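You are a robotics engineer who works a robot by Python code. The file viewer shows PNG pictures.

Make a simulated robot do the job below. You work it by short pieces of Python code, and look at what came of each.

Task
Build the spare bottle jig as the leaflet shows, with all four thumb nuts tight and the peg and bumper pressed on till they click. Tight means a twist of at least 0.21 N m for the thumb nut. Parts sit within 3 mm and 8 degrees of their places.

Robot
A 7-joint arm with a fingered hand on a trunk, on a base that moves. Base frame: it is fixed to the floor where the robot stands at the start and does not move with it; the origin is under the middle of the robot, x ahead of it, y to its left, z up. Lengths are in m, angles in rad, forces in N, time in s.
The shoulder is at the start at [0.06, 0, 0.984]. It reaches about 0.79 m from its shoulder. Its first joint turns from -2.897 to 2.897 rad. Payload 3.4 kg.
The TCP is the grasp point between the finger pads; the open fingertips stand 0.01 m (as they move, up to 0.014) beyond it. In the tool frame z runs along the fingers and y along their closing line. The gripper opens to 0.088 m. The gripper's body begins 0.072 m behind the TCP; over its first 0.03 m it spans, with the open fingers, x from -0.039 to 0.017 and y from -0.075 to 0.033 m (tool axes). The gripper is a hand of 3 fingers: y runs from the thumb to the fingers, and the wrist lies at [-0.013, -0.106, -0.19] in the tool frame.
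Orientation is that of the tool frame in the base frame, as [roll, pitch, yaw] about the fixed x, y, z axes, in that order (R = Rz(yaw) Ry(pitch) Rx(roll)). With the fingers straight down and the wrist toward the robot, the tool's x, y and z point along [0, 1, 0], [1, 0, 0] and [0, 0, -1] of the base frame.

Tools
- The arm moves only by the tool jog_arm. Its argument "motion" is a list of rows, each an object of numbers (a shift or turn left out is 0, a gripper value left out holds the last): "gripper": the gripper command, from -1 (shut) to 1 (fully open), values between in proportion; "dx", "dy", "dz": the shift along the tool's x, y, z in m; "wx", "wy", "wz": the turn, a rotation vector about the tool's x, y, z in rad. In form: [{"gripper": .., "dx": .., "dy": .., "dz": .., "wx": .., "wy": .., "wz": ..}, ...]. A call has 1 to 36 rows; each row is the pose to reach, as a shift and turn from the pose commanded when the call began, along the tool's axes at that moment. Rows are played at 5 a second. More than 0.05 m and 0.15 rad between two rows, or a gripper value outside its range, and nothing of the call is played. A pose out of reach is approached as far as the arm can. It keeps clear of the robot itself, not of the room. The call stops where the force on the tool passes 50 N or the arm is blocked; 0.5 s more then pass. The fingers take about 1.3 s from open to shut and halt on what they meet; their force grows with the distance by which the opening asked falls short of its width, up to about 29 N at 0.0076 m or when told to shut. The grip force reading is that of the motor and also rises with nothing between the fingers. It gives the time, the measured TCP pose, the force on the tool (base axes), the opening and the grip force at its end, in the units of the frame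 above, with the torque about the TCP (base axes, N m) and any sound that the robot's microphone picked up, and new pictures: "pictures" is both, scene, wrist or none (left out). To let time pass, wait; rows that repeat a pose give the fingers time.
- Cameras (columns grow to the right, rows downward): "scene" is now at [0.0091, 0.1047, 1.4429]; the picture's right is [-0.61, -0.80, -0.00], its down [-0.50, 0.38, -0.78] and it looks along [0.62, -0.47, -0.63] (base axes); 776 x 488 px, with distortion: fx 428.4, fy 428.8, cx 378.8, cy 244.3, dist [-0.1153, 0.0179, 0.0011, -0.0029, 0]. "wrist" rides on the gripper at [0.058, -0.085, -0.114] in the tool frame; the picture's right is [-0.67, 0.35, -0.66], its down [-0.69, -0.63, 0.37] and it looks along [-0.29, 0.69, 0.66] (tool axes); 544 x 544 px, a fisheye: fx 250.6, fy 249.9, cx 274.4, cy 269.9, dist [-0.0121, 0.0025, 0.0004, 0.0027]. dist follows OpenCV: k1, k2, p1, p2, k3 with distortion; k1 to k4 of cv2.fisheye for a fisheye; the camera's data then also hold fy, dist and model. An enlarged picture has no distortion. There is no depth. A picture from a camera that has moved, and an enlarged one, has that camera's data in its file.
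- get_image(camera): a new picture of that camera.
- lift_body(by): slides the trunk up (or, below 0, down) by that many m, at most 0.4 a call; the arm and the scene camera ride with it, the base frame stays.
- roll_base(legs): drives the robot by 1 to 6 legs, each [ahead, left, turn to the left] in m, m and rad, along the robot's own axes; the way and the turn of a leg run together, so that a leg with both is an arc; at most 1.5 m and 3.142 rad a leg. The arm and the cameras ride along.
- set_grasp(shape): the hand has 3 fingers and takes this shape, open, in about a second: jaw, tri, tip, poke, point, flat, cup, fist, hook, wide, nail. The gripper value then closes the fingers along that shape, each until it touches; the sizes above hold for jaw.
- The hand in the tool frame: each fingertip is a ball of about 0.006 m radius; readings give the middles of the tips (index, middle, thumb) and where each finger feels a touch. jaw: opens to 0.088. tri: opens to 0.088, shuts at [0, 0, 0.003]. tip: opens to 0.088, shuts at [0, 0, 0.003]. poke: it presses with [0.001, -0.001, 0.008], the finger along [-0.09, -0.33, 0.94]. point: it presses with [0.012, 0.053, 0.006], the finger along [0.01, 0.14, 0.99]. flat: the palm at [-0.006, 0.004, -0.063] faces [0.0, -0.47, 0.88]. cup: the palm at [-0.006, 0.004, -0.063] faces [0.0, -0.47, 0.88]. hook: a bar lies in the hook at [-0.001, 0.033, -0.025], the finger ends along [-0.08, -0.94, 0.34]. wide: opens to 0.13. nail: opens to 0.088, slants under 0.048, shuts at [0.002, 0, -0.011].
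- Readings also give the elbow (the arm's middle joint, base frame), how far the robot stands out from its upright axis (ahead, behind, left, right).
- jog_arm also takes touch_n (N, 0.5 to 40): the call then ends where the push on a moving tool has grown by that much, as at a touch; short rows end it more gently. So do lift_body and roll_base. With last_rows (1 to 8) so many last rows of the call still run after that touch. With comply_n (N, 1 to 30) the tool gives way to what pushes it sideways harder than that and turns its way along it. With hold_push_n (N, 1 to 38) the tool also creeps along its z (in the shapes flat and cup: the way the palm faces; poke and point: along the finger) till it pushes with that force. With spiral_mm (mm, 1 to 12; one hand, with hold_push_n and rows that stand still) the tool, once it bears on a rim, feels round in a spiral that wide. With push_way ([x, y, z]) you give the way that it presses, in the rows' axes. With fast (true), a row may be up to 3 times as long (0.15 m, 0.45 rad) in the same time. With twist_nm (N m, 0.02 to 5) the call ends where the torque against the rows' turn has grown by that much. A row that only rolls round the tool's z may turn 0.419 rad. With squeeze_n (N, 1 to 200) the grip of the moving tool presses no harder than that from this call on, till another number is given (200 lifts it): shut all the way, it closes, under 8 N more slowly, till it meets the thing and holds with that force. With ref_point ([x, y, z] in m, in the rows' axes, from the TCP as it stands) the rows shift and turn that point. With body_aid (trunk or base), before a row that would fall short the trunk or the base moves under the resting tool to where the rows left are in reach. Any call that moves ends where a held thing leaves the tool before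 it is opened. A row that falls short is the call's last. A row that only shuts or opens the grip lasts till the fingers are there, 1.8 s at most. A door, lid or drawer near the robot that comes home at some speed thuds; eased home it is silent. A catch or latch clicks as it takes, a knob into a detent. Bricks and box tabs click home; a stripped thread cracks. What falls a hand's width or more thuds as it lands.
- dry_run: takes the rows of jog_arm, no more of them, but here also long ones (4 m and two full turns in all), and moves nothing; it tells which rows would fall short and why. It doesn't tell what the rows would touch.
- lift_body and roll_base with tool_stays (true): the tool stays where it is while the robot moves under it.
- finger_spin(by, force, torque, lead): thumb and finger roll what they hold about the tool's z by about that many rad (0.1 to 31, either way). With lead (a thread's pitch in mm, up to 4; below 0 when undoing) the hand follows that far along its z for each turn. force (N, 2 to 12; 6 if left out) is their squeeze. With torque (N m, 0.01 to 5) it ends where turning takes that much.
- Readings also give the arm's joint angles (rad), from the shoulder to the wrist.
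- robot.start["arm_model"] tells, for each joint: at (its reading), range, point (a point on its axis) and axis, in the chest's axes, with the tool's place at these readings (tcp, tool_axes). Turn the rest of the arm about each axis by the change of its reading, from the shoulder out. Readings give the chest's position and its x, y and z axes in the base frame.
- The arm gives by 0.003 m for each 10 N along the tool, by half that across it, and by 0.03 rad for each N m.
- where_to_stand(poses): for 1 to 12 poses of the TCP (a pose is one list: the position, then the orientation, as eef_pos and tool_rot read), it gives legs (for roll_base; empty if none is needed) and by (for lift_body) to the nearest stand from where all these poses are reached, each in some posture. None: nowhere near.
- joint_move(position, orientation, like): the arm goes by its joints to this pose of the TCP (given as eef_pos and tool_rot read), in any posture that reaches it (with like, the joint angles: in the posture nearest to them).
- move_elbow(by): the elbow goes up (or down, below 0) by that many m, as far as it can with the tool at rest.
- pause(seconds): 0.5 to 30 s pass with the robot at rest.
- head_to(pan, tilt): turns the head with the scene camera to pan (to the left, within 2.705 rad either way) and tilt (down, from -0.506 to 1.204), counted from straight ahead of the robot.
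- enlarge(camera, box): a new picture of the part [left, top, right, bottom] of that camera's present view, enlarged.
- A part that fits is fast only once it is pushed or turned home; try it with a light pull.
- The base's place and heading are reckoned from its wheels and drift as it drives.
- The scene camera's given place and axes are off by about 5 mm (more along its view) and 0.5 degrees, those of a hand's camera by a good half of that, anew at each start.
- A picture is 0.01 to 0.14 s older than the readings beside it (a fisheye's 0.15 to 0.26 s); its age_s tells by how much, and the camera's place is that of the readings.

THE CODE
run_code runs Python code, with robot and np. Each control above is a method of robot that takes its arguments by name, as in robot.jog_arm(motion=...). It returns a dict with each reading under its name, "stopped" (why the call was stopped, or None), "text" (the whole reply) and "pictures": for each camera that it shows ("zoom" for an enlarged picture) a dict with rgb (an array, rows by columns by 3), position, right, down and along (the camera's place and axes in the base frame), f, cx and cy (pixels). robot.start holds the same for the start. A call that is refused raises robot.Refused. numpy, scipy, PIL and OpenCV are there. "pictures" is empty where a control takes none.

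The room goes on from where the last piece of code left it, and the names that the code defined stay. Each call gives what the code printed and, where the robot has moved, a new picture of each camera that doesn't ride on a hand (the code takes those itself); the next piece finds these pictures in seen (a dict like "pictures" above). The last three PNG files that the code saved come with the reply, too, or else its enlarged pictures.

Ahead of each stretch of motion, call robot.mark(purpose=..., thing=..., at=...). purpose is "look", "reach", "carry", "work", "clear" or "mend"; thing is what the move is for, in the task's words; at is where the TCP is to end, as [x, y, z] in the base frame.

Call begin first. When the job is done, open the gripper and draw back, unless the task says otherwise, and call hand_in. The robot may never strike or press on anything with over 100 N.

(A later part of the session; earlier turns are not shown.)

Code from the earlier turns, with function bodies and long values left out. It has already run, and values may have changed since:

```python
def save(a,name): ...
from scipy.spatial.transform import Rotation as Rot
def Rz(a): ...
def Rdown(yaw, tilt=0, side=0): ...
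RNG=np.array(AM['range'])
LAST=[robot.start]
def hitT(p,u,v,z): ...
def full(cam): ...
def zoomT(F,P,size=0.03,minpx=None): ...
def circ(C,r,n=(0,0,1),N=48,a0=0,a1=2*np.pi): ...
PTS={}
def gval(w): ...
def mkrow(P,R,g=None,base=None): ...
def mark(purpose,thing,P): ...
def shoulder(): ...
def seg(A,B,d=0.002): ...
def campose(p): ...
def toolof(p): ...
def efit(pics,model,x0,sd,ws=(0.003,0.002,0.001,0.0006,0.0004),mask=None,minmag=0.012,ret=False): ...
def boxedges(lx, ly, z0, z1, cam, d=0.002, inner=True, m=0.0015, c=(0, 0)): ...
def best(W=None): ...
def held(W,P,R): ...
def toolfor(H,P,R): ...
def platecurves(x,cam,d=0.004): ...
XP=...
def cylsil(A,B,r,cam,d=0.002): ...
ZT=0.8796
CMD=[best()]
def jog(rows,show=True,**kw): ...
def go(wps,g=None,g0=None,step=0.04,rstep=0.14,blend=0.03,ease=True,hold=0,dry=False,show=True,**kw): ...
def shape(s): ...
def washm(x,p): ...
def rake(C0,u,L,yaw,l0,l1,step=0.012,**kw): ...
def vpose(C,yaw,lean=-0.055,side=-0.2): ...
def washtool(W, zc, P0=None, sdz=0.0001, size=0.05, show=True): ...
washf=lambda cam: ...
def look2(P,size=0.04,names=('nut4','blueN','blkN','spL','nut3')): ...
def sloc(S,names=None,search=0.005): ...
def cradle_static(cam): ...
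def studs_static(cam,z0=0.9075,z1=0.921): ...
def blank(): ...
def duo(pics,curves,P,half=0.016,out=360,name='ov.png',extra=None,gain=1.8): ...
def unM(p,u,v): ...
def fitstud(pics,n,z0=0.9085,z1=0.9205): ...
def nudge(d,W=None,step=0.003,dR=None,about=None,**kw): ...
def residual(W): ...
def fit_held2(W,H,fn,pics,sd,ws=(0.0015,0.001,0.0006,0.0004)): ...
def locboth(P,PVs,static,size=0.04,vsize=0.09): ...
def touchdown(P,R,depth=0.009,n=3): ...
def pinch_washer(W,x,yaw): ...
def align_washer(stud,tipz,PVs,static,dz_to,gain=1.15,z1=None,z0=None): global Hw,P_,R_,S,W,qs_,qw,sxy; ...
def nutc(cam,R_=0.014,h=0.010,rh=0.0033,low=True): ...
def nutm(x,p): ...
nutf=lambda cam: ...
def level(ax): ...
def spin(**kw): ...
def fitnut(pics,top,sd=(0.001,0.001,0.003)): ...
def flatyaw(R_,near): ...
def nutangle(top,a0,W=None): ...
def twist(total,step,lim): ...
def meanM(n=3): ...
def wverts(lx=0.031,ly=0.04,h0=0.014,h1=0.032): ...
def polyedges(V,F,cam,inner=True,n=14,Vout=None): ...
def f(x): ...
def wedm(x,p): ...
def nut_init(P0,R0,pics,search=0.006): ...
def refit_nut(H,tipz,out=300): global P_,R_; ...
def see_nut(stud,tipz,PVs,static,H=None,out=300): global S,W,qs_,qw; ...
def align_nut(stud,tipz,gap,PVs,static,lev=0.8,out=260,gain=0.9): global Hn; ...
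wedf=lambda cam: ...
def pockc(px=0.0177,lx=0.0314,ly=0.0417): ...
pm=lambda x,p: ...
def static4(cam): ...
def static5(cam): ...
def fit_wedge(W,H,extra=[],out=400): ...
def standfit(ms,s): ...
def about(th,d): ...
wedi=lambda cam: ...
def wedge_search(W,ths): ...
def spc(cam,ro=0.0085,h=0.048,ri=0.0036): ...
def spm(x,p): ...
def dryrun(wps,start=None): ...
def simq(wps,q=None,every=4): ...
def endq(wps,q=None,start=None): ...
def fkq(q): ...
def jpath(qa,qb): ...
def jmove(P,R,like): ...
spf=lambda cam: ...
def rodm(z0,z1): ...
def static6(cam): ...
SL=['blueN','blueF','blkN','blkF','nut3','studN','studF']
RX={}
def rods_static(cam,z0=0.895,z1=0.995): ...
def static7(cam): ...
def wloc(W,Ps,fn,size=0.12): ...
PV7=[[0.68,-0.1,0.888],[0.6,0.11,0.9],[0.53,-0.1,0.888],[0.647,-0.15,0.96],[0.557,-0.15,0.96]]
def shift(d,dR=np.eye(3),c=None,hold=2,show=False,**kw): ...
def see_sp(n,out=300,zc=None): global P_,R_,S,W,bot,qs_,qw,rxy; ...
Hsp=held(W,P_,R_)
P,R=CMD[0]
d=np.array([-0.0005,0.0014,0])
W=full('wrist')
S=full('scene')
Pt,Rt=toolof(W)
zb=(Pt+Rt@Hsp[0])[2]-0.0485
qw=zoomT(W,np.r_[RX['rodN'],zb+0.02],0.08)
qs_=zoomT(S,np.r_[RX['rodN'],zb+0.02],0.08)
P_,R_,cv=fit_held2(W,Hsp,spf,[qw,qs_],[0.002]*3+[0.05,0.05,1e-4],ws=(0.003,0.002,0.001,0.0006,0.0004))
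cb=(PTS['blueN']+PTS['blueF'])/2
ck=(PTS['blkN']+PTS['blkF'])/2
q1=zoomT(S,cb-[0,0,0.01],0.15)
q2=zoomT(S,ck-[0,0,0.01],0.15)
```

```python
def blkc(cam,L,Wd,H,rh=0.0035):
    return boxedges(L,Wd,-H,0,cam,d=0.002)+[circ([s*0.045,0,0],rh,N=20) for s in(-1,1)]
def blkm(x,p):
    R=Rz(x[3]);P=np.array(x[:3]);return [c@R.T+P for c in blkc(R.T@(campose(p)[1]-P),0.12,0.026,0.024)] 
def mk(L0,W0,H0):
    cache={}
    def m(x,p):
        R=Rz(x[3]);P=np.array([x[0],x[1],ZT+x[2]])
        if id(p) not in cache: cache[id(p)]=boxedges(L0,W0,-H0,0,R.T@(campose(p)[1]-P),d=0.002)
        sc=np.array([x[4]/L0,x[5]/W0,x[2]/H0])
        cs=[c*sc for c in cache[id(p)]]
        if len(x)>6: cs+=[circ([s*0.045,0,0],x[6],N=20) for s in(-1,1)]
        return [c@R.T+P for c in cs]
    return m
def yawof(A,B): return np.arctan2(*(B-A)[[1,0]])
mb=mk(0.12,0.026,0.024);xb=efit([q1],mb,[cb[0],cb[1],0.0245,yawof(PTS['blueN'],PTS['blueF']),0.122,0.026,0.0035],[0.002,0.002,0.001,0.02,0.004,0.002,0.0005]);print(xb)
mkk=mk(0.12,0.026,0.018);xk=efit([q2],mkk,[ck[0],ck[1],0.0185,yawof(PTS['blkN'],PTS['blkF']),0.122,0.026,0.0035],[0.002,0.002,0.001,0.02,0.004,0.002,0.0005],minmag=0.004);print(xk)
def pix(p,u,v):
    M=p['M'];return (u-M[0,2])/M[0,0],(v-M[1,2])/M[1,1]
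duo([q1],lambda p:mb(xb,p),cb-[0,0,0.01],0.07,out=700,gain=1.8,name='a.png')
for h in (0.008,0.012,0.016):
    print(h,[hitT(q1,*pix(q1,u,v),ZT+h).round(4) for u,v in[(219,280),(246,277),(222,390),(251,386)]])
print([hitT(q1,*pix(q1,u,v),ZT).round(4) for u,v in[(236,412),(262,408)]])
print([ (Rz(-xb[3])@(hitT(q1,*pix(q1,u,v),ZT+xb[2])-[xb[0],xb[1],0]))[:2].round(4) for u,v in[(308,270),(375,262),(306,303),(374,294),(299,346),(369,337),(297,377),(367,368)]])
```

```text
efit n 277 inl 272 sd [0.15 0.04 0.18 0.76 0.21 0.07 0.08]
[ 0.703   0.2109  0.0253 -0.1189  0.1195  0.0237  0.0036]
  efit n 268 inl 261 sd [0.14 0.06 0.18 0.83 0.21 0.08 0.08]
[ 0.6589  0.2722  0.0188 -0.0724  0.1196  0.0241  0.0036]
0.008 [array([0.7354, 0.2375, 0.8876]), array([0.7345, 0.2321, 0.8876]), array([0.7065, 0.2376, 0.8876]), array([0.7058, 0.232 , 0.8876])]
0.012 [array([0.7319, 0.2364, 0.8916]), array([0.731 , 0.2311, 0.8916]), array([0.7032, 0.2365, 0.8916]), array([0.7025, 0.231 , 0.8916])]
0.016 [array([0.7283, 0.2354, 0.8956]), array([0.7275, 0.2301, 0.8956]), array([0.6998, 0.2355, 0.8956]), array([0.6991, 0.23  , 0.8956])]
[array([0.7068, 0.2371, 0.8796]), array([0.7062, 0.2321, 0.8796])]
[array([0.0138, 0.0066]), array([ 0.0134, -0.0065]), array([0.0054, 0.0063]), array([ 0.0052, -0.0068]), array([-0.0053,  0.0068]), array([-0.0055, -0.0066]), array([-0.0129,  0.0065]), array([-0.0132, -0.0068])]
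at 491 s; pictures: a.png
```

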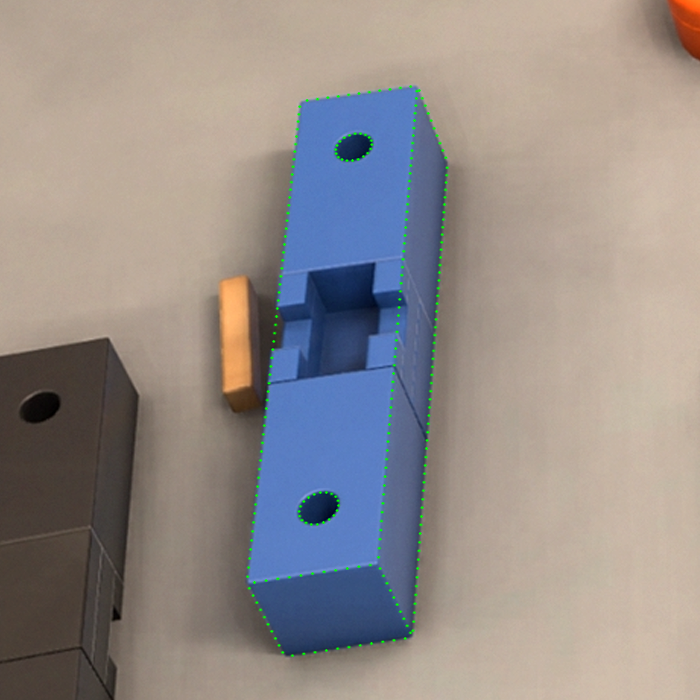

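```python
P,R=CMD[0]
mark('clear','second brass spacer',np.r_[P[:2],1.03])
shape('jaw')
Rb=Rz(xb[3]);Cb=np.array([xb[0],xb[1],ZT+xb[2]])
Rg=Rdown(xb[3]+np.pi/2);Pg=Cb+Rb@[-0.007,0,0];Pg[2]=ZT+0.0185
wps=[(np.r_[P[:2],1.035],R),(np.r_[Pg[:2]-[0.02,0.05],1.0],Rg),(Pg+[0,0,0.035],Rg)]
print(endq(wps))
mark('reach','blue block',Pg)
r=go(wps,g=gval(0.044),g0=0.4,blend=0.03,hold=3)
W=full('wrist');S=full('scene');save(W['rgb'],'w.png')
```

```text
(array([-0.3672,  0.6919, -0.0771,  1.3522,  0.797 ,  0.959 , -1.5621]), np.float64(3.899968370758331e-05), np.float64(0.5243864576210231), 20)
t496 P [0.6979 0.2118 0.9318] yaw 1.451 lean [-0.002 -0.   ] err [ 2.   0.2 -1. ] F [-0.4 -0.5  0.2] M [ 0.01 -0.02  0.01] w 0.0438 gf 0.0 q [-0.36, 0.7, -0.07, 1.34, 0.79, 0.96, -1.55]
    mean force: [0.28, 0.31, 0.04] | roll: [2.793, -0.698]
at 497 s; pictures: scene, w.png
```

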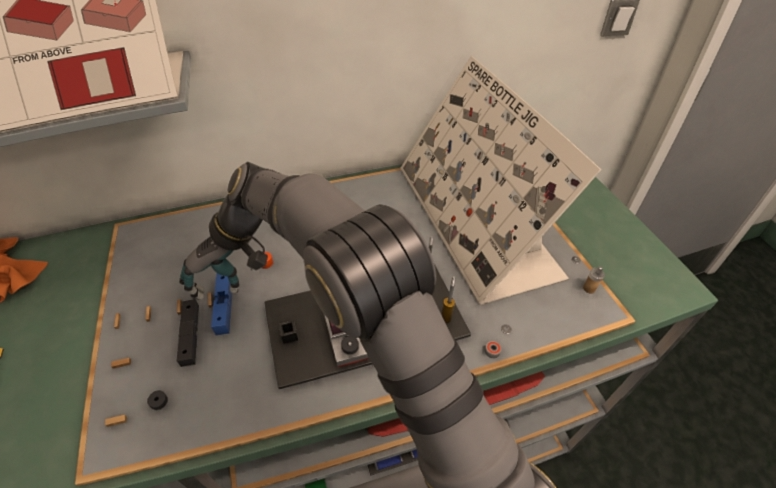

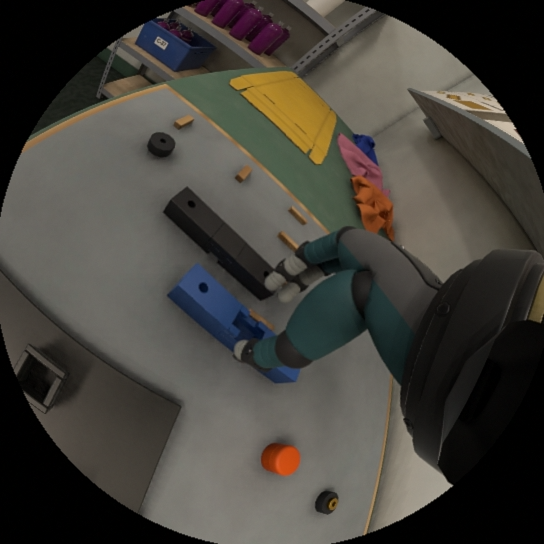

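```python
Rk=Rz(xk[3]);Ck=np.array([xk[0],xk[1],ZT+xk[2]])
bluef=lambda cam:blkc(cam,0.1196,0.0238,0.025,0.0036)+[seg([s*0.0133,-0.006,0],[s*0.0133,0.006,0],0.002) for s in(-1,1)]
capf=lambda cam:blkc(cam,0.1196,0.024,0.0186,0.0036)
def placed(fn,P,R): return lambda cam:[c@R.T+P for c in fn(R.T@(cam-P))]
stB=lambda cam:placed(bluef,Cb,Rb)(cam)+placed(capf,Ck,Rk)(cam)
pv,cs=wloc(W,[Cb,Ck],stB,size=0.14)
Pt,Rt=toolof(W);print(Pt,residual(W),Rot.from_matrix(Rt@Rg.T).as_rotvec(),Rb.T@(Pt-Cb))
duo(pv,lambda p:stB(campose(p)[1]),Cb,0.07,out=450)
```

```text
efit n 779 inl 627 sd [0.74 0.79 0.56 0.16 0.15 0.11]
  view corr [ 3.9 -5.1  1.5 -1.2 -0.9 -0.1] was [0. 0. 0. 0. 0. 0.]
[0.6955 0.2114 0.9322] [-0.0009 -0.0004 -0.0007] [0.0005 0.008  0.0011] [-0.0075 -0.0004  0.0273]
at 497 s; pictures: ov.png
```

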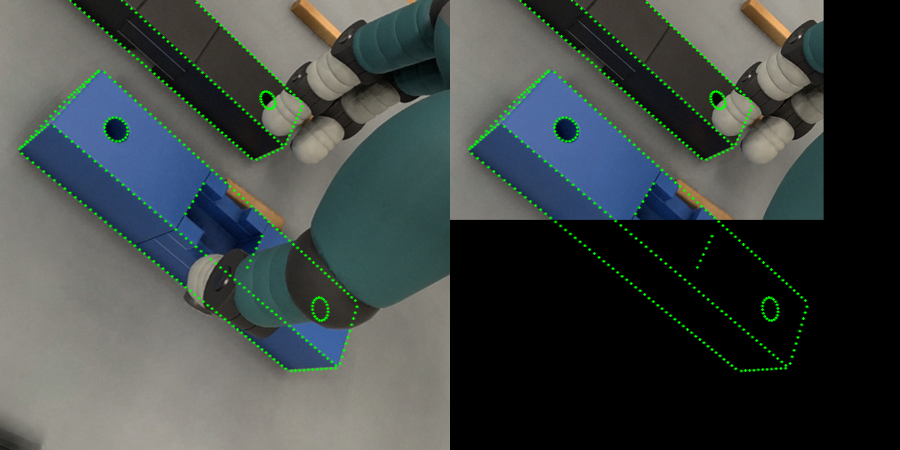

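```python
P,R=CMD[0];d=Pg-Pt+0.5*residual(W)*[1,1,0]
r=go([(P+d,R)],step=0.01,hold=1,touch_n=6)
if not r['stopped']:
    r=jog([dict(gripper=-1.0),dict(),dict()],squeeze_n=20)
W=full('wrist');S=full('scene')
stK=lambda cam:placed(capf,Ck,Rk)(cam)+platecurves(XP,cam)
pv,cs=wloc(W,[Ck,[0.62,0.12,0.89]],stK,size=0.14)
qw=zoomT(W,Cb,0.14);Hb=held(W,Cb,Rb)
P_,R_,cv=fit_held2(W,Hb,bluef,[qw],[0.002]*3+[0.03]*3,ws=(0.003,0.002,0.001,0.0006));print(P_-Cb,Rot.from_matrix(R_@Rb.T).as_rotvec())
duo([qw],cv,Cb,0.07,out=450)
```

```text
t498 P [0.6995 0.2112 0.8973] yaw 1.449 lean [-0.002 -0.   ] err [ 3.3 -0.9 -1.3] F [-0.1 -0.  -0.2] M [-0.02 -0.    0.01] w 0.0438 gf 0.0 q [-0.34, 0.76, -0.05, 1.36, 0.82, 0.9, -1.62]
    roll: [2.793, -0.698]
t500 P [0.6995 0.2113 0.8972] yaw 1.451 lean [-0.002 -0.   ] err [ 2.2 -0.6 -0.9] F [-0.8  0.1  0.1] M [0.01 0.   0.02] w 0.0184 gf 20.0 q [-0.34, 0.76, -0.05, 1.36, 0.82, 0.9, -1.62]
    mean force: [0.13, 0.22, -0.12] | touch: [[0.0048, 0.0121, 0.0029], [-0.0096, 0.012, 0.0027], [0.0005, -0.0116, 0.0022]] | roll: [2.793, -0.698]
  efit n 452 inl 320 sd [0.63 0.77 0.59 0.12 0.11 0.07]
  view corr [-0.6 -2.6 -0.9 -0.5  0.2  0. ] was [0. 0. 0. 0. 0. 0.]
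  efit n 264 inl 234 sd [0.07 0.14 0.19 3.55 3.   2.31]
part [0.7032 0.211  0.9036] axis [0.0024 0.007  1.    ] in tool [-0.0062  0.     -0.0066]
[ 0.0002  0.0001 -0.0013] [-0.007   0.0024  0.0055]
at 500 s; pictures: scene, ov.png
```

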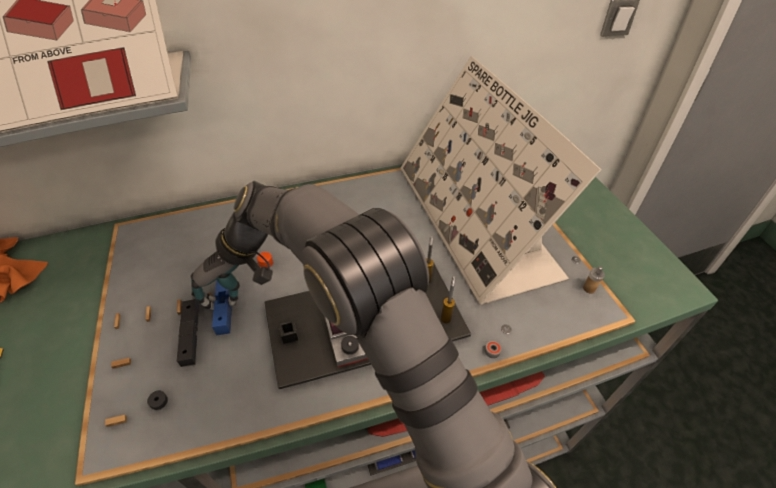

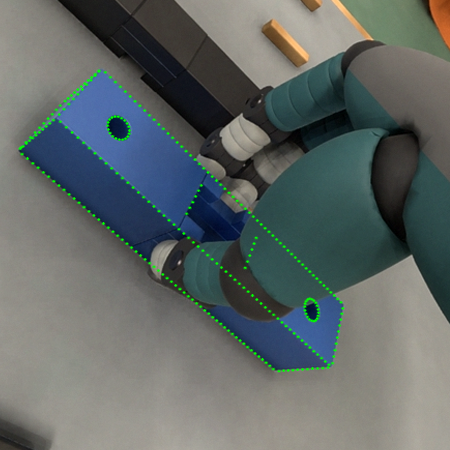

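```python
Hb=held(W,P_,R_)
SL[:]=[n for n in SL if not n.startswith('blue')];print(SL)
RC=(np.array(RX['rodN'])+np.array(RX['rodF']))/2;RYAW=np.arctan2(*(np.array(RX['rodF'])-np.array(RX['rodN']))[[1,0]]);print(RC,RYAW)
P,R=CMD[0]
Pp,Rp=toolfor(Hb,np.r_[RC,0.9993+0.025+0.008],Rz(RYAW))
wps=[(np.r_[P[:2],0.975],R),(Pp+[0.02,0.09,0.004],Rp),(Pp,Rp)]
print(endq(wps))
mark('carry','blue block',Pp-[0,0,0.069])
r=go(wps,blend=0.03,hold=3)
def see_blk(fn,H,h,out=420,tips=0.9993):
    global W,S,qw,qs_,P_,R_,offs,rN,rF
    Pt,Rt=best();Pc=Pt+Rt@H[0]
    W,S,qw,qs_=look2(Pc-[0,0,0.015],0.14);sloc(S);wloc(W,PV7,static8)
    P_,R_,cv=fit_held2(W,H,fn,[qw,qs_],[0.002]*3+[0.03]*3,ws=(0.003,0.002,0.001,0.0006,0.0004))
    zb=P_[2]-h;z1=min(0.983,zb-0.012);offs={}
    for n,s in(('rodN',-1),('rodF',1)):
        b=P_+R_@[s*0.045,0,-h]
        if z1>0.955:
            ps=[q for q in (zoomT(W,np.r_[RX[n],z1-0.015],0.05),zoomT(S,np.r_[RX[n],z1-0.015],0.05)) if q is not None]
            rxy=efit(ps,rodm(0.942,z1),RX[n],[0.0005]*2,ws=(0.001,0.0006,0.0004))
        else: rxy=np.array(RX[n])
        offs[n]=np.r_[b[:2]-rxy,b[2]-tips];print(n,'rod',((rxy-RX[n])*1000).round(2),'off',(offs[n]*1000).round(2))
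    print('rot',Rot.from_matrix(R_@Rz(-RYAW)).as_rotvec().round(4),'res',residual(W))
    if out: duo([qw,qs_],cv,Pc-[0,0,0.015],0.07,out=out,gain=2,extra=lambda p:rods_static(campose(p)[1]))
    else: blank()
def static8(cam): return platecurves(XP,cam)+sum([cylsil(np.r_[RX[n],0.942],np.r_[RX[n],0.98],0.003,cam,0.001)+cylsil(np.r_[RX[n],0.892],np.r_[RX[n],0.935],0.0088,cam,0.001) for n in('rodN','rodF')],[])
see_blk(bluef,Hb,0.025)
```

```text
['blkN', 'blkF', 'nut3', 'studN', 'studF']
[ 0.6019 -0.1496] -0.0013803280269392851
(array([ 0.2447,  0.3732, -0.3438,  1.5569,  0.6568,  1.6321, -2.2449]), np.float64(3.37272468248441e-05), np.float64(0.37501483496861354), 16)
t504 P [ 0.5947 -0.1485  1.0263] yaw 1.563 lean [0.007 0.005] err [-0.6  0.8  0.2] F [ 0.7  0.9 -1.1] M [0.01 0.02 0.02] w 0.0184 gf 20.5 q [0.24, 0.36, -0.35, 1.56, 0.66, 1.63, -2.24]
    mean force: [-0.11, 0.14, -1.46] | touch: [[0.0046, 0.011, 0.003], [-0.0089, 0.013, 0.0026], [0.0001, -0.0122, 0.0026]] | roll: [4.712, -1.222]
  view [-0.6 -1.   0.1  0.  -0.1 -0.2] res 0.11
   used ['blkN', 'blkF', 'nut3', 'studN', 'studF']
  efit n 1058 inl 810 sd [0.3  0.49 0.43 0.18 0.1  0.07]
  view corr [-0.1  0.9  1.2 -0.   0.7 -0.9] was [0. 0. 0. 0. 0. 0.]
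  efit n 521 inl 456 sd [0.05 0.04 0.05 2.84 1.15 0.83]
part [ 0.6009 -0.149   1.0323] axis [0.0395 0.012  0.9991] in tool [-0.0068  0.0004 -0.0062]
  efit n 162 inl 148 sd [0.05 0.06]
rodN rod [ 0.03 -0.12] off [-2.   -0.38  9.79]
  efit n 159 inl 142 sd [0.07 0.05]
rodF rod [-0.16 -0.07] off [-1.91  1.17  6.22]
rot [-0.0117  0.0396  0.018 ] res [-0.0015  0.0002  0.0004]
at 504 s; pictures: scene, ov.png
```

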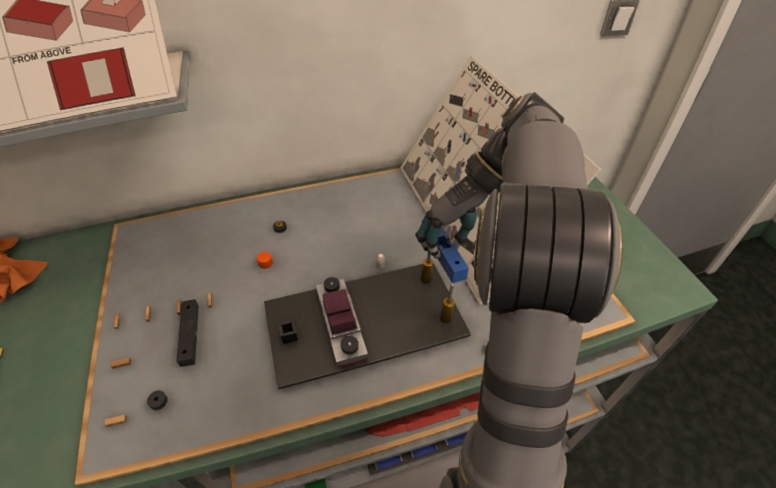

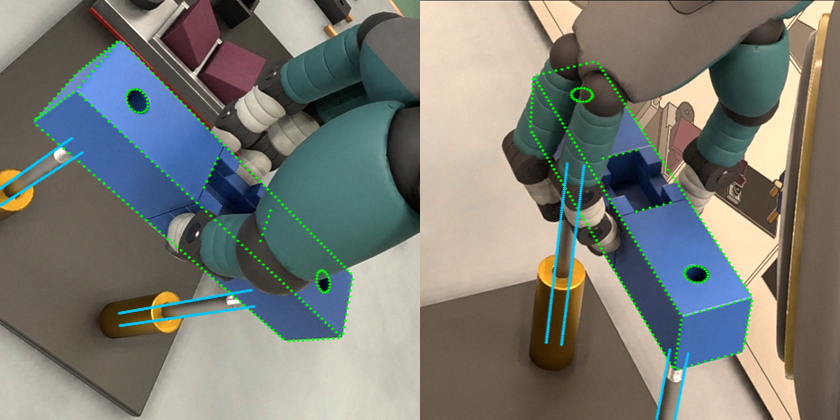

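```python
def corr_blk(h,gap,gain=1.1,rot=True):
    o=(offs['rodN']+offs['rodF'])/2;c=P_+R_@[0,0,-h]
    w=Rot.from_matrix(R_@Rz(-RYAW)).as_rotvec();w[2]=(offs['rodF'][1]-offs['rodN'][1])/0.09
    dR=Rot.from_rotvec(-w*(1.0 if rot else 0)).as_matrix()
    return shift(np.r_[-o[:2]*gain,gap-o[2]],dR,c,hold=3)
Hb=held(W,P_,R_)
corr_blk(0.025,0.003,1.0)
see_blk(bluef,Hb,0.025,out=0)
```

```text
view [-0.6 -0.8  0.2 -0.  -0.1 -0.2] res 0.15
   used ['blkN', 'blkF', 'nut3', 'studN', 'studF']
  efit n 1074 inl 779 sd [0.29 0.48 0.44 0.18 0.1  0.07]
  view corr [ 1.9  3.   1.6  0.1  0.3 -0.9] was [0. 0. 0. 0. 0. 0.]
  efit n 537 inl 486 sd [0.05 0.03 0.05 2.68 1.08 0.78]
part [ 0.6017 -0.1503  1.0262] axis [ 0.0105 -0.0073  0.9999] in tool [-0.0063 -0.0002 -0.0061]
  efit n 158 inl 133 sd [0.05 0.06]
rodN rod [ 0.09 -0.13] off [-0.55  0.99  2.43]
  efit n 147 inl 126 sd [0.08 0.05]
rodF rod [-0.19 -0.05] off [-0.34 -2.    1.47]
rot [ 0.0071  0.0106 -0.0324] res [-0.0013 -0.0002 -0.0002]
at 505 s; pictures: scene, n.png
```

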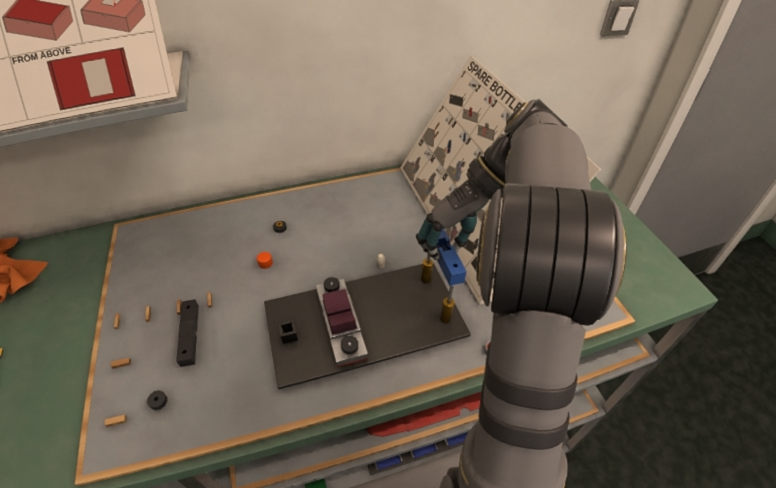

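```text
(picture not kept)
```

```python
H2=held(W,P_,R_);print(Rot.from_matrix(H2[1]@Hb[1].T).as_rotvec(),LAST[0]['text'][:700])
print(Rot.from_matrix(toolof(W)[1]@CMD[0][1].T).as_rotvec())
see_blk(bluef,H2,0.025,out=420)
```

```text
[-0.0062  0.0036  0.0349] time_s: 505.1
eef_pos: [0.5451, -0.285, 1.0191]
tool_rot: [3.126, 0.037, 2.885]
wrist_force: [0.1, -0.4, -2.6]
mean force: [-0.37, 0.11, -1.76]
wrist_torque: [-0.01, -0.01, 0.01]
grip_width: 0.018
gripper_force: 20.4
shape: jaw
fingertips: [[0.0056, 0.0146, 0.0027], [-0.0088, 0.0151, 0.0027], [0.0007, -0.0157, 0.0018]]
touch: [[0.0058, 0.0117, 0.0031], [-0.0092, 0.012, 0.0028], [0.0006, -0.0123, 0.0013]]
joint angles: [0.246, 0.356, -0.346, 1.599, 0.681, 1.59, -2.274]
elbow: [0.3188, -0.1695, 1.286]
joints allow a turn about the tool's z of: [1.745, -1.222]
trunk travel left (down, up): [-0.527, 0.063]
robot x, y, heading: [0.162, -0.0884, -0.226]
stands out: [0.477, 0.28, 0.264, 0.278]
ches
[ 0.0016  0.0016 -0.0005]
  view [-0.5 -0.9  0.  -0.  -0.1 -0.2] res 0.13
   used ['blkN', 'blkF', 'nut3', 'studN', 'studF']
  efit n 1070 inl 778 sd [0.29 0.48 0.44 0.18 0.1  0.07]
  view corr [ 1.9  3.1  1.6  0.1  0.3 -0.9] was [0. 0. 0. 0. 0. 0.]
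  efit n 538 inl 483 sd [0.05 0.04 0.05 2.7  1.06 0.79]
part [ 0.6017 -0.1503  1.0262] axis [ 0.0105 -0.0068  0.9999] in tool [-0.0063 -0.0002 -0.0061]
  efit n 159 inl 133 sd [0.05 0.06]
rodN rod [ 0.09 -0.12] off [-0.52  0.99  2.43]
  efit n 149 inl 128 sd [0.08 0.05]
rodF rod [-0.16 -0.04] off [-0.33 -2.02  1.47]
rot [ 0.0066  0.0106 -0.0326] res [-0.0013 -0.0002 -0.0002]
at 505 s; pictures: ov.png
```

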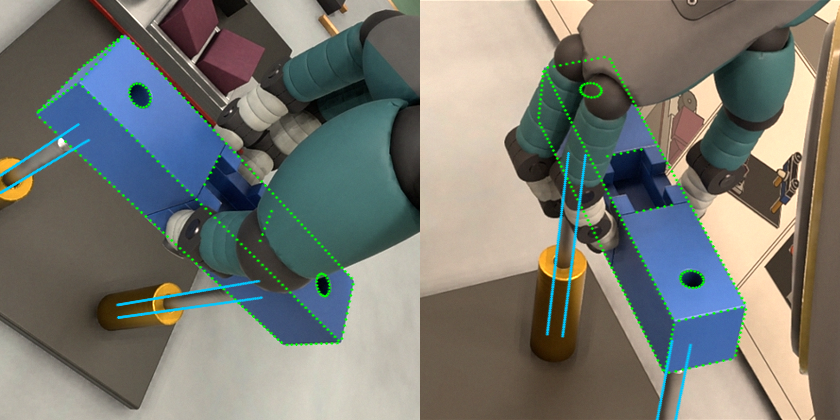

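```python
Hb=held(W,P_,R_)
corr_blk(0.025,0.0018,1.0)
see_blk(bluef,Hb,0.025,out=0)
H2=held(W,P_,R_);print(Rot.from_matrix(H2[1]@Hb[1].T).as_rotvec(),LAST[0]['fingertips'],LAST[0]['gripper_force'])
```

```text
view [-0.6 -0.9  0.2  0.  -0.1 -0.2] res 0.12
   used ['blkN', 'blkF', 'nut3', 'studN', 'studF']
  efit n 1077 inl 830 sd [0.29 0.5  0.43 0.19 0.09 0.07]
  view corr [ 0.2  1.5  1.5  0.1  0.5 -0.4] was [0. 0. 0. 0. 0. 0.]
  efit n 543 inl 482 sd [0.05 0.04 0.05 2.79 1.13 0.79]
part [ 0.6015 -0.1496  1.0261] axis [-0.0085 -0.0036  1.    ] in tool [-0.0063 -0.0001 -0.0059]
  efit n 154 inl 131 sd [0.05 0.06]
rodN rod [-0.03 -0.07] off [-0.17  0.27  1.43]
  efit n 151 inl 132 sd [0.07 0.05]
rodF rod [-0.17 -0.12] off [-0.04  0.04  2.2 ]
rot [ 0.0036 -0.0085 -0.0031] res [-0.0014 -0.0005  0.0003]
[-0.0038 -0.0036  0.0007] [[0.0056, 0.0146, 0.0027], [-0.0088, 0.0151, 0.0027], [0.0007, -0.0157, 0.0018]] 20.0
at 506 s; pictures: scene, n.png
```

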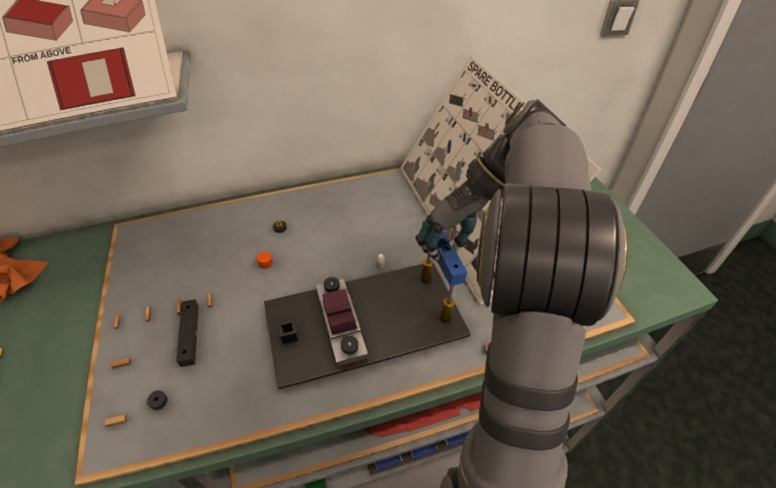

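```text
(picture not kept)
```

```python
Hb=held(W,P_,R_)
P,R=CMD[0];d=np.array([0.0001,-0.0001,0])
r=go([(P+d+[0,0,-0.001],R),(P+d+[0,0,-0.026],R)],step=0.002,blend=0.0003,ease=False,touch_n=4)
see_blk(bluef,Hb,0.025,out=300)
```

```text
t509 STOP: stopped in row 12: the force on the tool changed by as much as was asked; the commanded po P [ 0.5964 -0.1489  1.0025] yaw 1.577 lean [0.054 0.011] err [0. 0. 0.] F [-0.   0.9 -1.5] M [ 0.01  0.04 -0.01] w 0.0174 gf 20.3 q [0.25, 0.37, -0.34, 1.63, 0.68, 1.55, -2.34]
    touch: [[0.0049, 0.0121, 0.0028], [-0.0089, 0.0121, 0.0024], [0.0, -0.0118, 0.0024]] | roll: [1.745, -1.047]
  view [-0.5 -0.9  0.2  0.  -0.1 -0.2] res 0.14
   used ['blkN', 'blkF', 'nut3', 'studN', 'studF']
  efit n 959 inl 678 sd [0.33 0.55 0.49 0.19 0.1  0.08]
  view corr [ 0.2  0.7  3.  -0.1  0.5 -0.4] was [0. 0. 0. 0. 0. 0.]
  efit n 543 inl 483 sd [0.05 0.04 0.05 2.79 1.15 0.81]
part [ 0.6021 -0.1498  1.0091] axis [0.0135 0.0001 0.9999] in tool [-0.0069  0.0001 -0.0057]
  efit n 92 inl 81 sd [0.07 0.08]
rodN rod [-0.23 -0.06] off [  0.14  -0.55 -14.58]
  efit n 98 inl 79 sd [0.11 0.08]
rodF rod [-0.29 -0.05] off [  0.17   0.17 -15.8 ]
rot [-0.0001  0.0135  0.0081] res [-0.0013 -0.0004  0.0011]
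at 509 s; pictures: scene, ov.png
```

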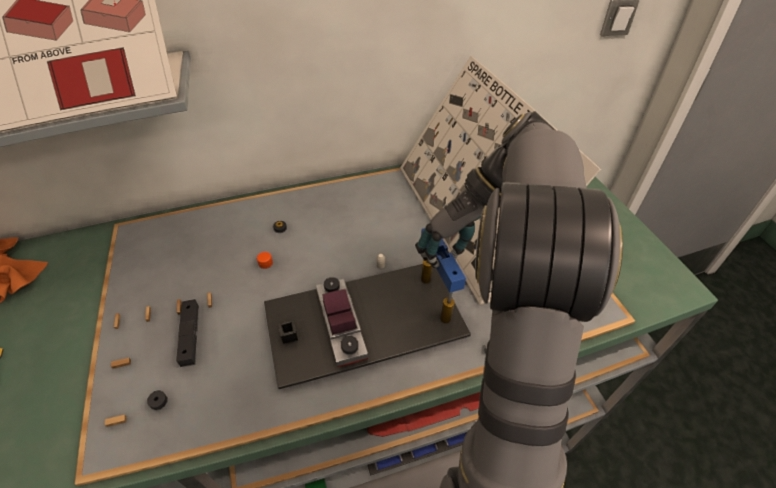

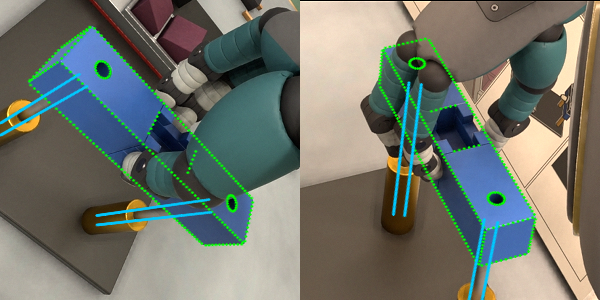

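```python
Hb=held(W,P_,R_)
P,R=CMD[0];R2=Rz(-0.008)@R;d=np.array([-0.0001,0.0004,0])
r=go([(P+d+[0,0,0.0003],R2),(P+d+[0,0,-0.048],R2)],step=0.003,blend=0.0002,ease=False,touch_n=5)
see_blk(bluef,Hb,0.025,out=300)
```

```text
t510 STOP: stopped in row 4: the force on the tool changed by as much as was asked; the commanded pos P [ 0.5965 -0.1494  1.0009] yaw 1.579 lean [0.054 0.011] err [0. 0. 0.] F [-0.9  2.4  0.1] M [0.04 0.04 0.01] w 0.0174 gf 20.0 q [0.26, 0.38, -0.33, 1.63, 0.68, 1.54, -2.34]
    touch: [[0.0043, 0.012, 0.0032], [-0.009, 0.0127, 0.0031], [-0.0011, -0.0128, 0.002]] | roll: [1.571, -1.047]
  view [-0.5 -0.9  0.   0.  -0.1 -0.2] res 0.13
   used ['blkN', 'blkF', 'nut3', 'studN', 'studF']
  efit n 945 inl 645 sd [0.31 0.51 0.47 0.18 0.1  0.07]
  view corr [ 2.4  4.5  0.4  0.3  0.2 -0.5] was [0. 0. 0. 0. 0. 0.]
  efit n 539 inl 474 sd [0.05 0.04 0.05 2.73 1.07 0.8 ]
part [ 0.603  -0.1499  1.0055] axis [ 0.0761 -0.0031  0.9971] in tool [-0.0077  0.0001 -0.0058]
  efit n 92 inl 79 sd [0.07 0.08]
rodN rod [-0.02 -0.07] off [ -0.64  -0.9  -15.32]
  efit n 80 inl 60 sd [0.12 0.09]
rodF rod [-0.13  0.07] off [ -0.81   0.36 -22.16]
rot [0.0037 0.0761 0.0155] res [-0.0014 -0.0006 -0.0007]
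at 510 s; pictures: scene, ov.png
```

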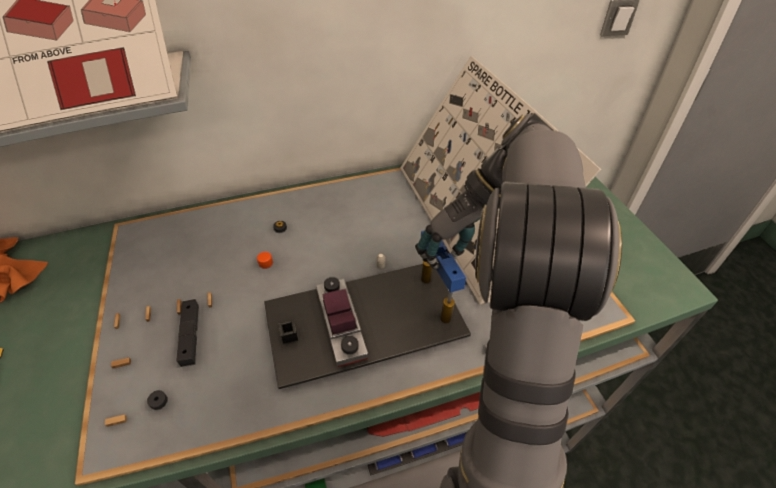

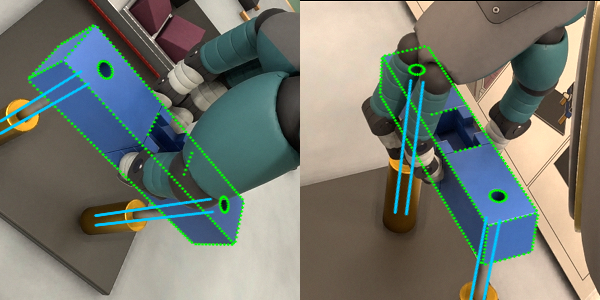

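```python
Hb=held(W,P_,R_)
P,R=CMD[0];c=P_+R_@[0,0,-0.025];Pt=toolof(W)[0]
def pz(d,w):
    dR=Rot.from_rotvec(w).as_matrix();return (P+np.array(d)+(dR-np.eye(3))@(Pt-c),dR@R)
ps=[pz([0.0002,0.0006,0.0005],[0,-0.01,-0.006]),pz([0.0004,0.0012,0.0007],[0,-0.02,-0.012]),pz([0.0006,0.0016,0.0007],[0,-0.03,-0.018]),pz([0.0007,0.0016,0.0005],[0,-0.045,-0.018]),pz([0.0007,0.0012,0.0002],[0,-0.06,-0.015])]
r=jog([mkrow(p,q,base=CMD[0]) for p,q in ps+[ps[-1]]*2],touch_n=7)
see_blk(bluef,Hb,0.025,out=300)
```

```text
t512 P [ 0.5962 -0.1491  1.0004] yaw 1.558 lean [0.111 0.006] err [ 0.1 -1.  -0.3] F [-0.   0.9 -2.2] M [0.02 0.05 0.02] w 0.018 gf 19.8 q [0.26, 0.33, -0.34, 1.7, 0.7, 1.48, -2.38]
    mean force: [-0.43, 0.69, -2.36] | touch: [[0.0046, 0.0123, 0.0036], [-0.0103, 0.0116, 0.0026], [-0.0005, -0.0127, 0.0019]] | roll: [1.745, -1.047]
  view [-0.7 -0.9  0.   0.1 -0.1 -0.3] res 0.12
   used ['blkN', 'blkF', 'nut3', 'studN', 'studF']
  efit n 977 inl 616 sd [0.31 0.55 0.47 0.19 0.09 0.07]
  view corr [ 0.2  3.2  3.6 -0.   0.2 -1. ] was [0. 0. 0. 0. 0. 0.]
  efit n 535 inl 484 sd [0.05 0.04 0.05 2.71 1.17 0.79]
part [ 0.6019 -0.1499  1.0056] axis [-0.0163 -0.0022  0.9999] in tool [-0.0073 -0.0001 -0.0058]
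  efit n 83 inl 65 sd [0.07 0.08]
rodN rod [-0.06 -0.11] off [  0.52   0.04 -19.39]
  efit n 90 inl 71 sd [0.12 0.08]
rodF rod [0.1  0.28] off [  0.33  -0.83 -17.93]
rot [ 0.0022 -0.0163 -0.0053] res [-0.0012 -0.0012 -0.0006]
at 512 s; pictures: scene, ov.png
```

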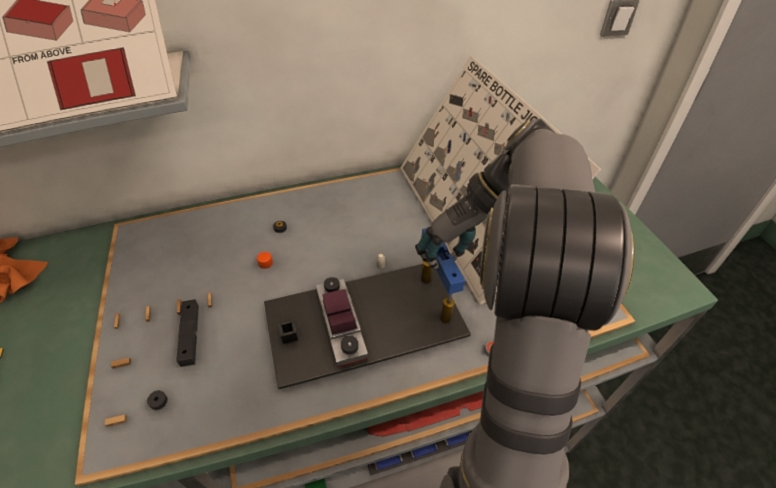

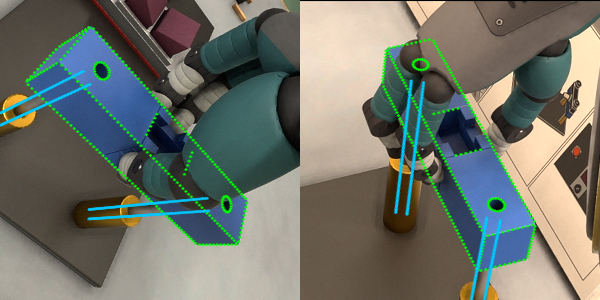

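```python
Hb=held(W,P_,R_)
P,R=CMD[0];R2=Rot.from_rotvec([0,0.012,0.003]).as_matrix()@R;d=np.array([-0.0002,0.0001,0])
r=go([(P+d+[0,0,-0.004],R2),(P+d+[0,0,-0.046],R2)],step=0.004,blend=0.001,ease=False,touch_n=6)
see_blk(bluef,Hb,0.025,out=350)
```

```text
t515 STOP: stopped in row 12: the force on the tool changed by as much as was asked; the commanded po P [ 0.5966 -0.1473  0.9563] yaw 1.558 lean [0.1   0.008] err [0. 0. 0.] F [-0.2  0.1 -0.4] M [0.02 0.05 0.08] w 0.0181 gf 20.2 q [0.27, 0.4, -0.32, 1.75, 0.72, 1.4, -2.44]
    touch: [[0.0054, 0.0114, 0.0028], [-0.0098, 0.0111, 0.0033], [-0.0005, -0.0131, 0.0019]] | roll: [1.745, -1.92]
  view [-0.5 -0.9 -0.2  0.1 -0.1 -0.3] res 0.13
   used ['blkN', 'blkF', 'nut3', 'studN', 'studF']
  efit n 1044 inl 655 sd [0.27 0.51 0.42 0.16 0.08 0.07]
  view corr [ 1.1  1.3  4.1 -0.5  0.2 -1.3] was [0. 0. 0. 0. 0. 0.]
  efit n 512 inl 456 sd [0.05 0.04 0.05 2.82 1.25 0.8 ]
part [ 0.6018 -0.1487  0.9635] axis [0.0006 0.0024 1.    ] in tool [-0.0074 -0.0008 -0.0062]
rodN rod [0. 0.] off [ -0.11   0.9  -60.79]
rodF rod [0. 0.] off [ -0.13   0.62 -60.85]
rot [-0.0024  0.0006 -0.0031] res [-0.0015  0.0001  0.0007]
at 515 s; pictures: scene, ov.png
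```

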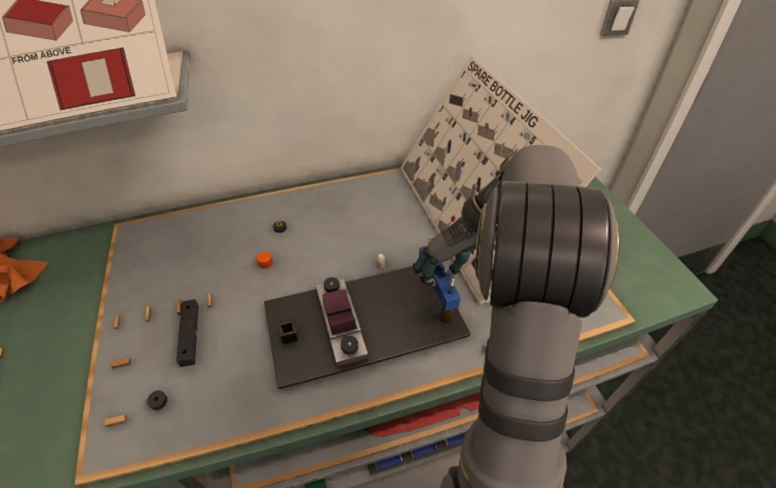

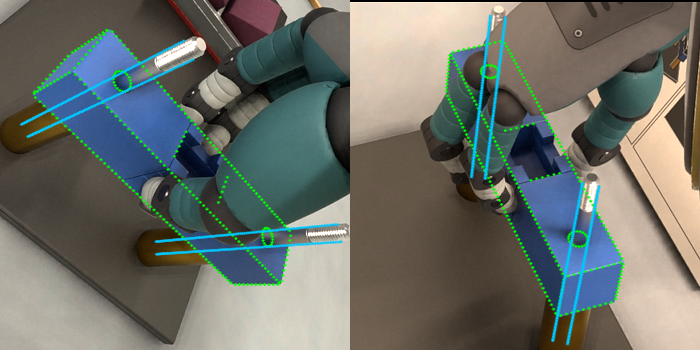

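```python
print(RNG.T, shoulder())
BL=(P_.copy(),R_.copy())
P,R=CMD[0];Bp=np.array([0.4812,-0.2018,ZT+0.009])
Pk=np.r_[RC,0.9635+0.02]
for s1 in(-0.55,-0.65,-0.785):
  for h in(1.2,1.4,1.6,1.8,2.0,2.2):
    R1=Rdown(h,0,s1);R2=Rdown(0,0,s1+np.pi/2)
    q1_,e1,m1,n1=endq([(np.r_[P[:2],1.03],R),(np.r_[Bp[:2],1.0],R1),(Bp,R1)])
    q2_,e2,m2,n2=endq([(np.r_[Bp[:2],0.96],R1),(Pk+[0,0,0.06],R2),(Pk,R2)],q=q1_,start=(Bp,R1))
    print(s1,h,q1_.round(2),round(e1,4),round(m1,2),'|',q2_.round(2),round(e2,4),round(m2,2))
```

```text
[[-2.8623 -1.4661 -2.5656  0.0349 -2.8623 -2.0071 -3.002 ]
 [ 2.8623  2.0595  2.5656  2.5656  2.8623  2.0071  3.002 ]] [ 0.2363 -0.0475  1.0532]
-0.55 1.2 [-0.83 -0.4  -1.87  2.49  0.69  0.72 -3.  ] 0.0002 0.0 | [ 0.01  0.64 -0.94  1.97  1.55  1.69 -1.22] 0.0001 0.31
-0.55 1.4 [-1.   -0.45 -2.01  2.38  0.53  0.85 -3.  ] 0.0002 0.0 | [-1.56 -0.62 -2.24  1.97  0.82  1.01 -0.94] 0.0002 0.32
-0.55 1.6 [-1.1  -0.54 -2.06  2.27  0.35  0.96 -2.98] 0.0002 0.01 | [-1.6  -0.59 -2.29  1.97  0.86  1.03 -0.96] 0.0002 0.28
-0.55 1.8 [ 1.92  0.6   1.03  2.16  0.22  1.09 -3.  ] 0.0002 0.0 | [ 1.5   0.57  0.8   1.97  0.89  1.05 -0.98] 0.0 0.58
-0.55 2.0 [ 1.85  0.7   1.04  2.06  0.07  1.21 -3.  ] 0.0002 0.0 | [ 1.49  0.56  0.79  1.97  0.9   1.05 -0.99] 0.0 0.56
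-0.55 2.2 [ 1.79  0.81  1.07  1.97 -0.09  1.33 -3.  ] 0.0002 0.0 | [ 1.5   0.57  0.79  1.97  0.9   1.05 -0.99] 0.0 0.45
-0.65 1.2 [-0.69 -0.59 -1.77  2.53  0.55  0.61 -3.  ] 0.0002 0.0 | [-0.1   0.62 -1.04  1.99  1.53  1.64 -1.25] 0.0002 0.26
-0.65 1.4 [-0.83 -0.62 -1.88  2.42  0.41  0.76 -3.  ] 0.0002 0.0 | [-1.52 -0.57 -2.18  1.99  0.78  0.94 -0.94] 0.0002 0.34
-0.65 1.6 [-0.96 -0.67 -1.96  2.3   0.27  0.91 -3.  ] 0.0001 0.0 | [-1.54 -0.56 -2.2   1.99  0.8   0.95 -0.95] 0.0002 0.36
-0.65 1.8 [ 2.07  0.74  1.14  2.18  0.13  1.05 -3.  ] 0.0001 0.0 | [ 1.59  0.55  0.92  1.99  0.82  0.96 -0.96] 0.0 0.52
-0.65 2.0 [ 1.98  0.83  1.14  2.07 -0.01  1.19 -3.  ] 0.0002 0.0 | [ 1.58  0.54  0.91  1.99  0.83  0.97 -0.97] 0.0 0.54
-0.65 2.2 [ 1.89  0.94  1.16  1.97 -0.15  1.34 -3.  ] 0.0001 0.0 | [ 1.58  0.54  0.91  1.99  0.82  0.97 -0.96] 0.0 0.51
-0.785 1.2 [-0.6  -0.82 -1.77  2.57  0.35  0.51 -3.  ] 0.005 0.0 | [-0.21  0.55 -1.12  2.03  1.48  1.51 -1.27] 0.005 0.16
-0.785 1.4 [-0.7  -0.83 -1.83  2.46  0.23  0.68 -3.  ] 0.0001 0.0 | [-1.45 -0.51 -2.08  2.03  0.72  0.86 -0.92] 0.0001 0.24
-0.785 1.6 [-0.82 -0.88 -1.88  2.33  0.11  0.86 -3.  ] 0.0002 0.0 | [-1.45 -0.51 -2.08  2.03  0.72  0.86 -0.92] 0.0 0.33
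-0.785 1.8 [ 2.2   0.94  1.23  2.2  -0.    1.03 -3.  ] 0.0001 0.0 | [ 1.68  0.5   1.05  2.03  0.73  0.86 -0.93] 0.0 0.43
-0.785 2.0 [ 2.1   1.02  1.22  2.08 -0.12  1.2  -3.  ] 0.0002 0.0 | [ 1.69  0.51  1.06  2.03  0.73  0.86 -0.93] 0.0002 0.53
-0.785 2.2 [ 2.    1.12  1.25  1.97 -0.24  1.36 -3.  ] 0.0001 0.0 | [ 1.7   0.51  1.07  2.03  0.71  0.86 -0.92] 0.0002 0.5
at 515 s; pictures: none, as the robot has not moved
```

```python
for off in([0,0,0],[0.07,0,0],[0,0,0.15]):
 o=np.array(off)
 for s1 in(0.785,0.95,1.1):
  for h in(0.45,):
    R1=Rdown(h,0,s1);R2=Rdown(0,0,s1-np.pi/2)
    q1_,e1,m1,n1=endq([(np.r_[P[:2],1.03]+o,R),(np.r_[Bp[:2],1.0]+o,R1),(Bp+o,R1)])
    q2_,e2,m2,n2=endq([(np.r_[Bp[:2],0.98]+o,R1),(Pk+[0,0,0.06]+o,R2),(Pk+o,R2)],q=q1_,start=(Bp+o,R1))
    print(off,s1,h,q1_.round(2),round(e1,4),round(m1,2),'|',q2_.round(2),round(e2,4),round(m2,2))
```

```text
[0, 0, 0] 0.785 0.45 [ 0.56  0.7  -0.51  1.88  0.97  1.58 -1.77] 0.0 0.27 | [ 1.3  -0.38  1.3   2.42 -1.2   0.35  0.9 ] 0.0002 0.15
[0, 0, 0] 0.95 0.45 [ 0.59  0.82 -0.5   1.78  0.98  1.72 -1.69] 0.0 0.14 | [ 0.85 -0.2   0.79  2.4  -1.14  0.37  0.77] 0.0002 0.17
[0, 0, 0] 1.1 0.45 [ 0.62  0.92 -0.48  1.69  1.    1.84 -1.61] 0.0 0.03 | [ 0.58 -0.18  0.44  2.37 -0.82  0.31  0.44] 0.0002 0.19
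[0.07, 0, 0] 0.785 0.45 [ 0.52  0.79 -0.44  1.67  1.06  1.58 -1.6 ] 0.0001 0.28 | [-0.12  0.15 -0.06  2.13 -1.47  0.65  0.97] 0.0002 0.43
[0.07, 0, 0] 0.95 0.45 [ 0.56  0.91 -0.42  1.56  1.08  1.72 -1.51] 0.0001 0.16 | [-0.2   0.11 -0.21  2.12 -1.24  0.49  0.8 ] 0.0002 0.45
[0.07, 0, 0] 1.1 0.45 [ 0.6   1.01 -0.39  1.46  1.11  1.83 -1.42] 0.0001 0.06 | [-0.24  0.09 -0.34  2.1  -0.9   0.37  0.52] 0.0002 0.47
[0, 0, 0.15] 0.785 0.45 [ 0.55  0.33 -0.53  1.82  0.84  1.79 -1.43] 0.0001 0.0 | [ 0.58 -0.39  0.53  2.11 -0.67  0.7   0.09] 0.0001 0.45
[0, 0, 0.15] 0.95 0.45 [ 1.1   0.4   0.11  1.76  0.74  1.78 -1.24] 0.0002 0.0 | [ 1.08 -0.54  0.78  2.06  0.06  0.66 -0.46] 0.0 0.35
[0, 0, 0.15] 1.1 0.45 [ 1.35  0.52  0.42  1.71  0.67  1.79 -1.09] 0.0002 0.0 | [ 1.29 -0.59  0.82  2.02  0.44  0.77 -0.73] 0.0 0.29
at 515 s; pictures: none, as the robot has not moved
```

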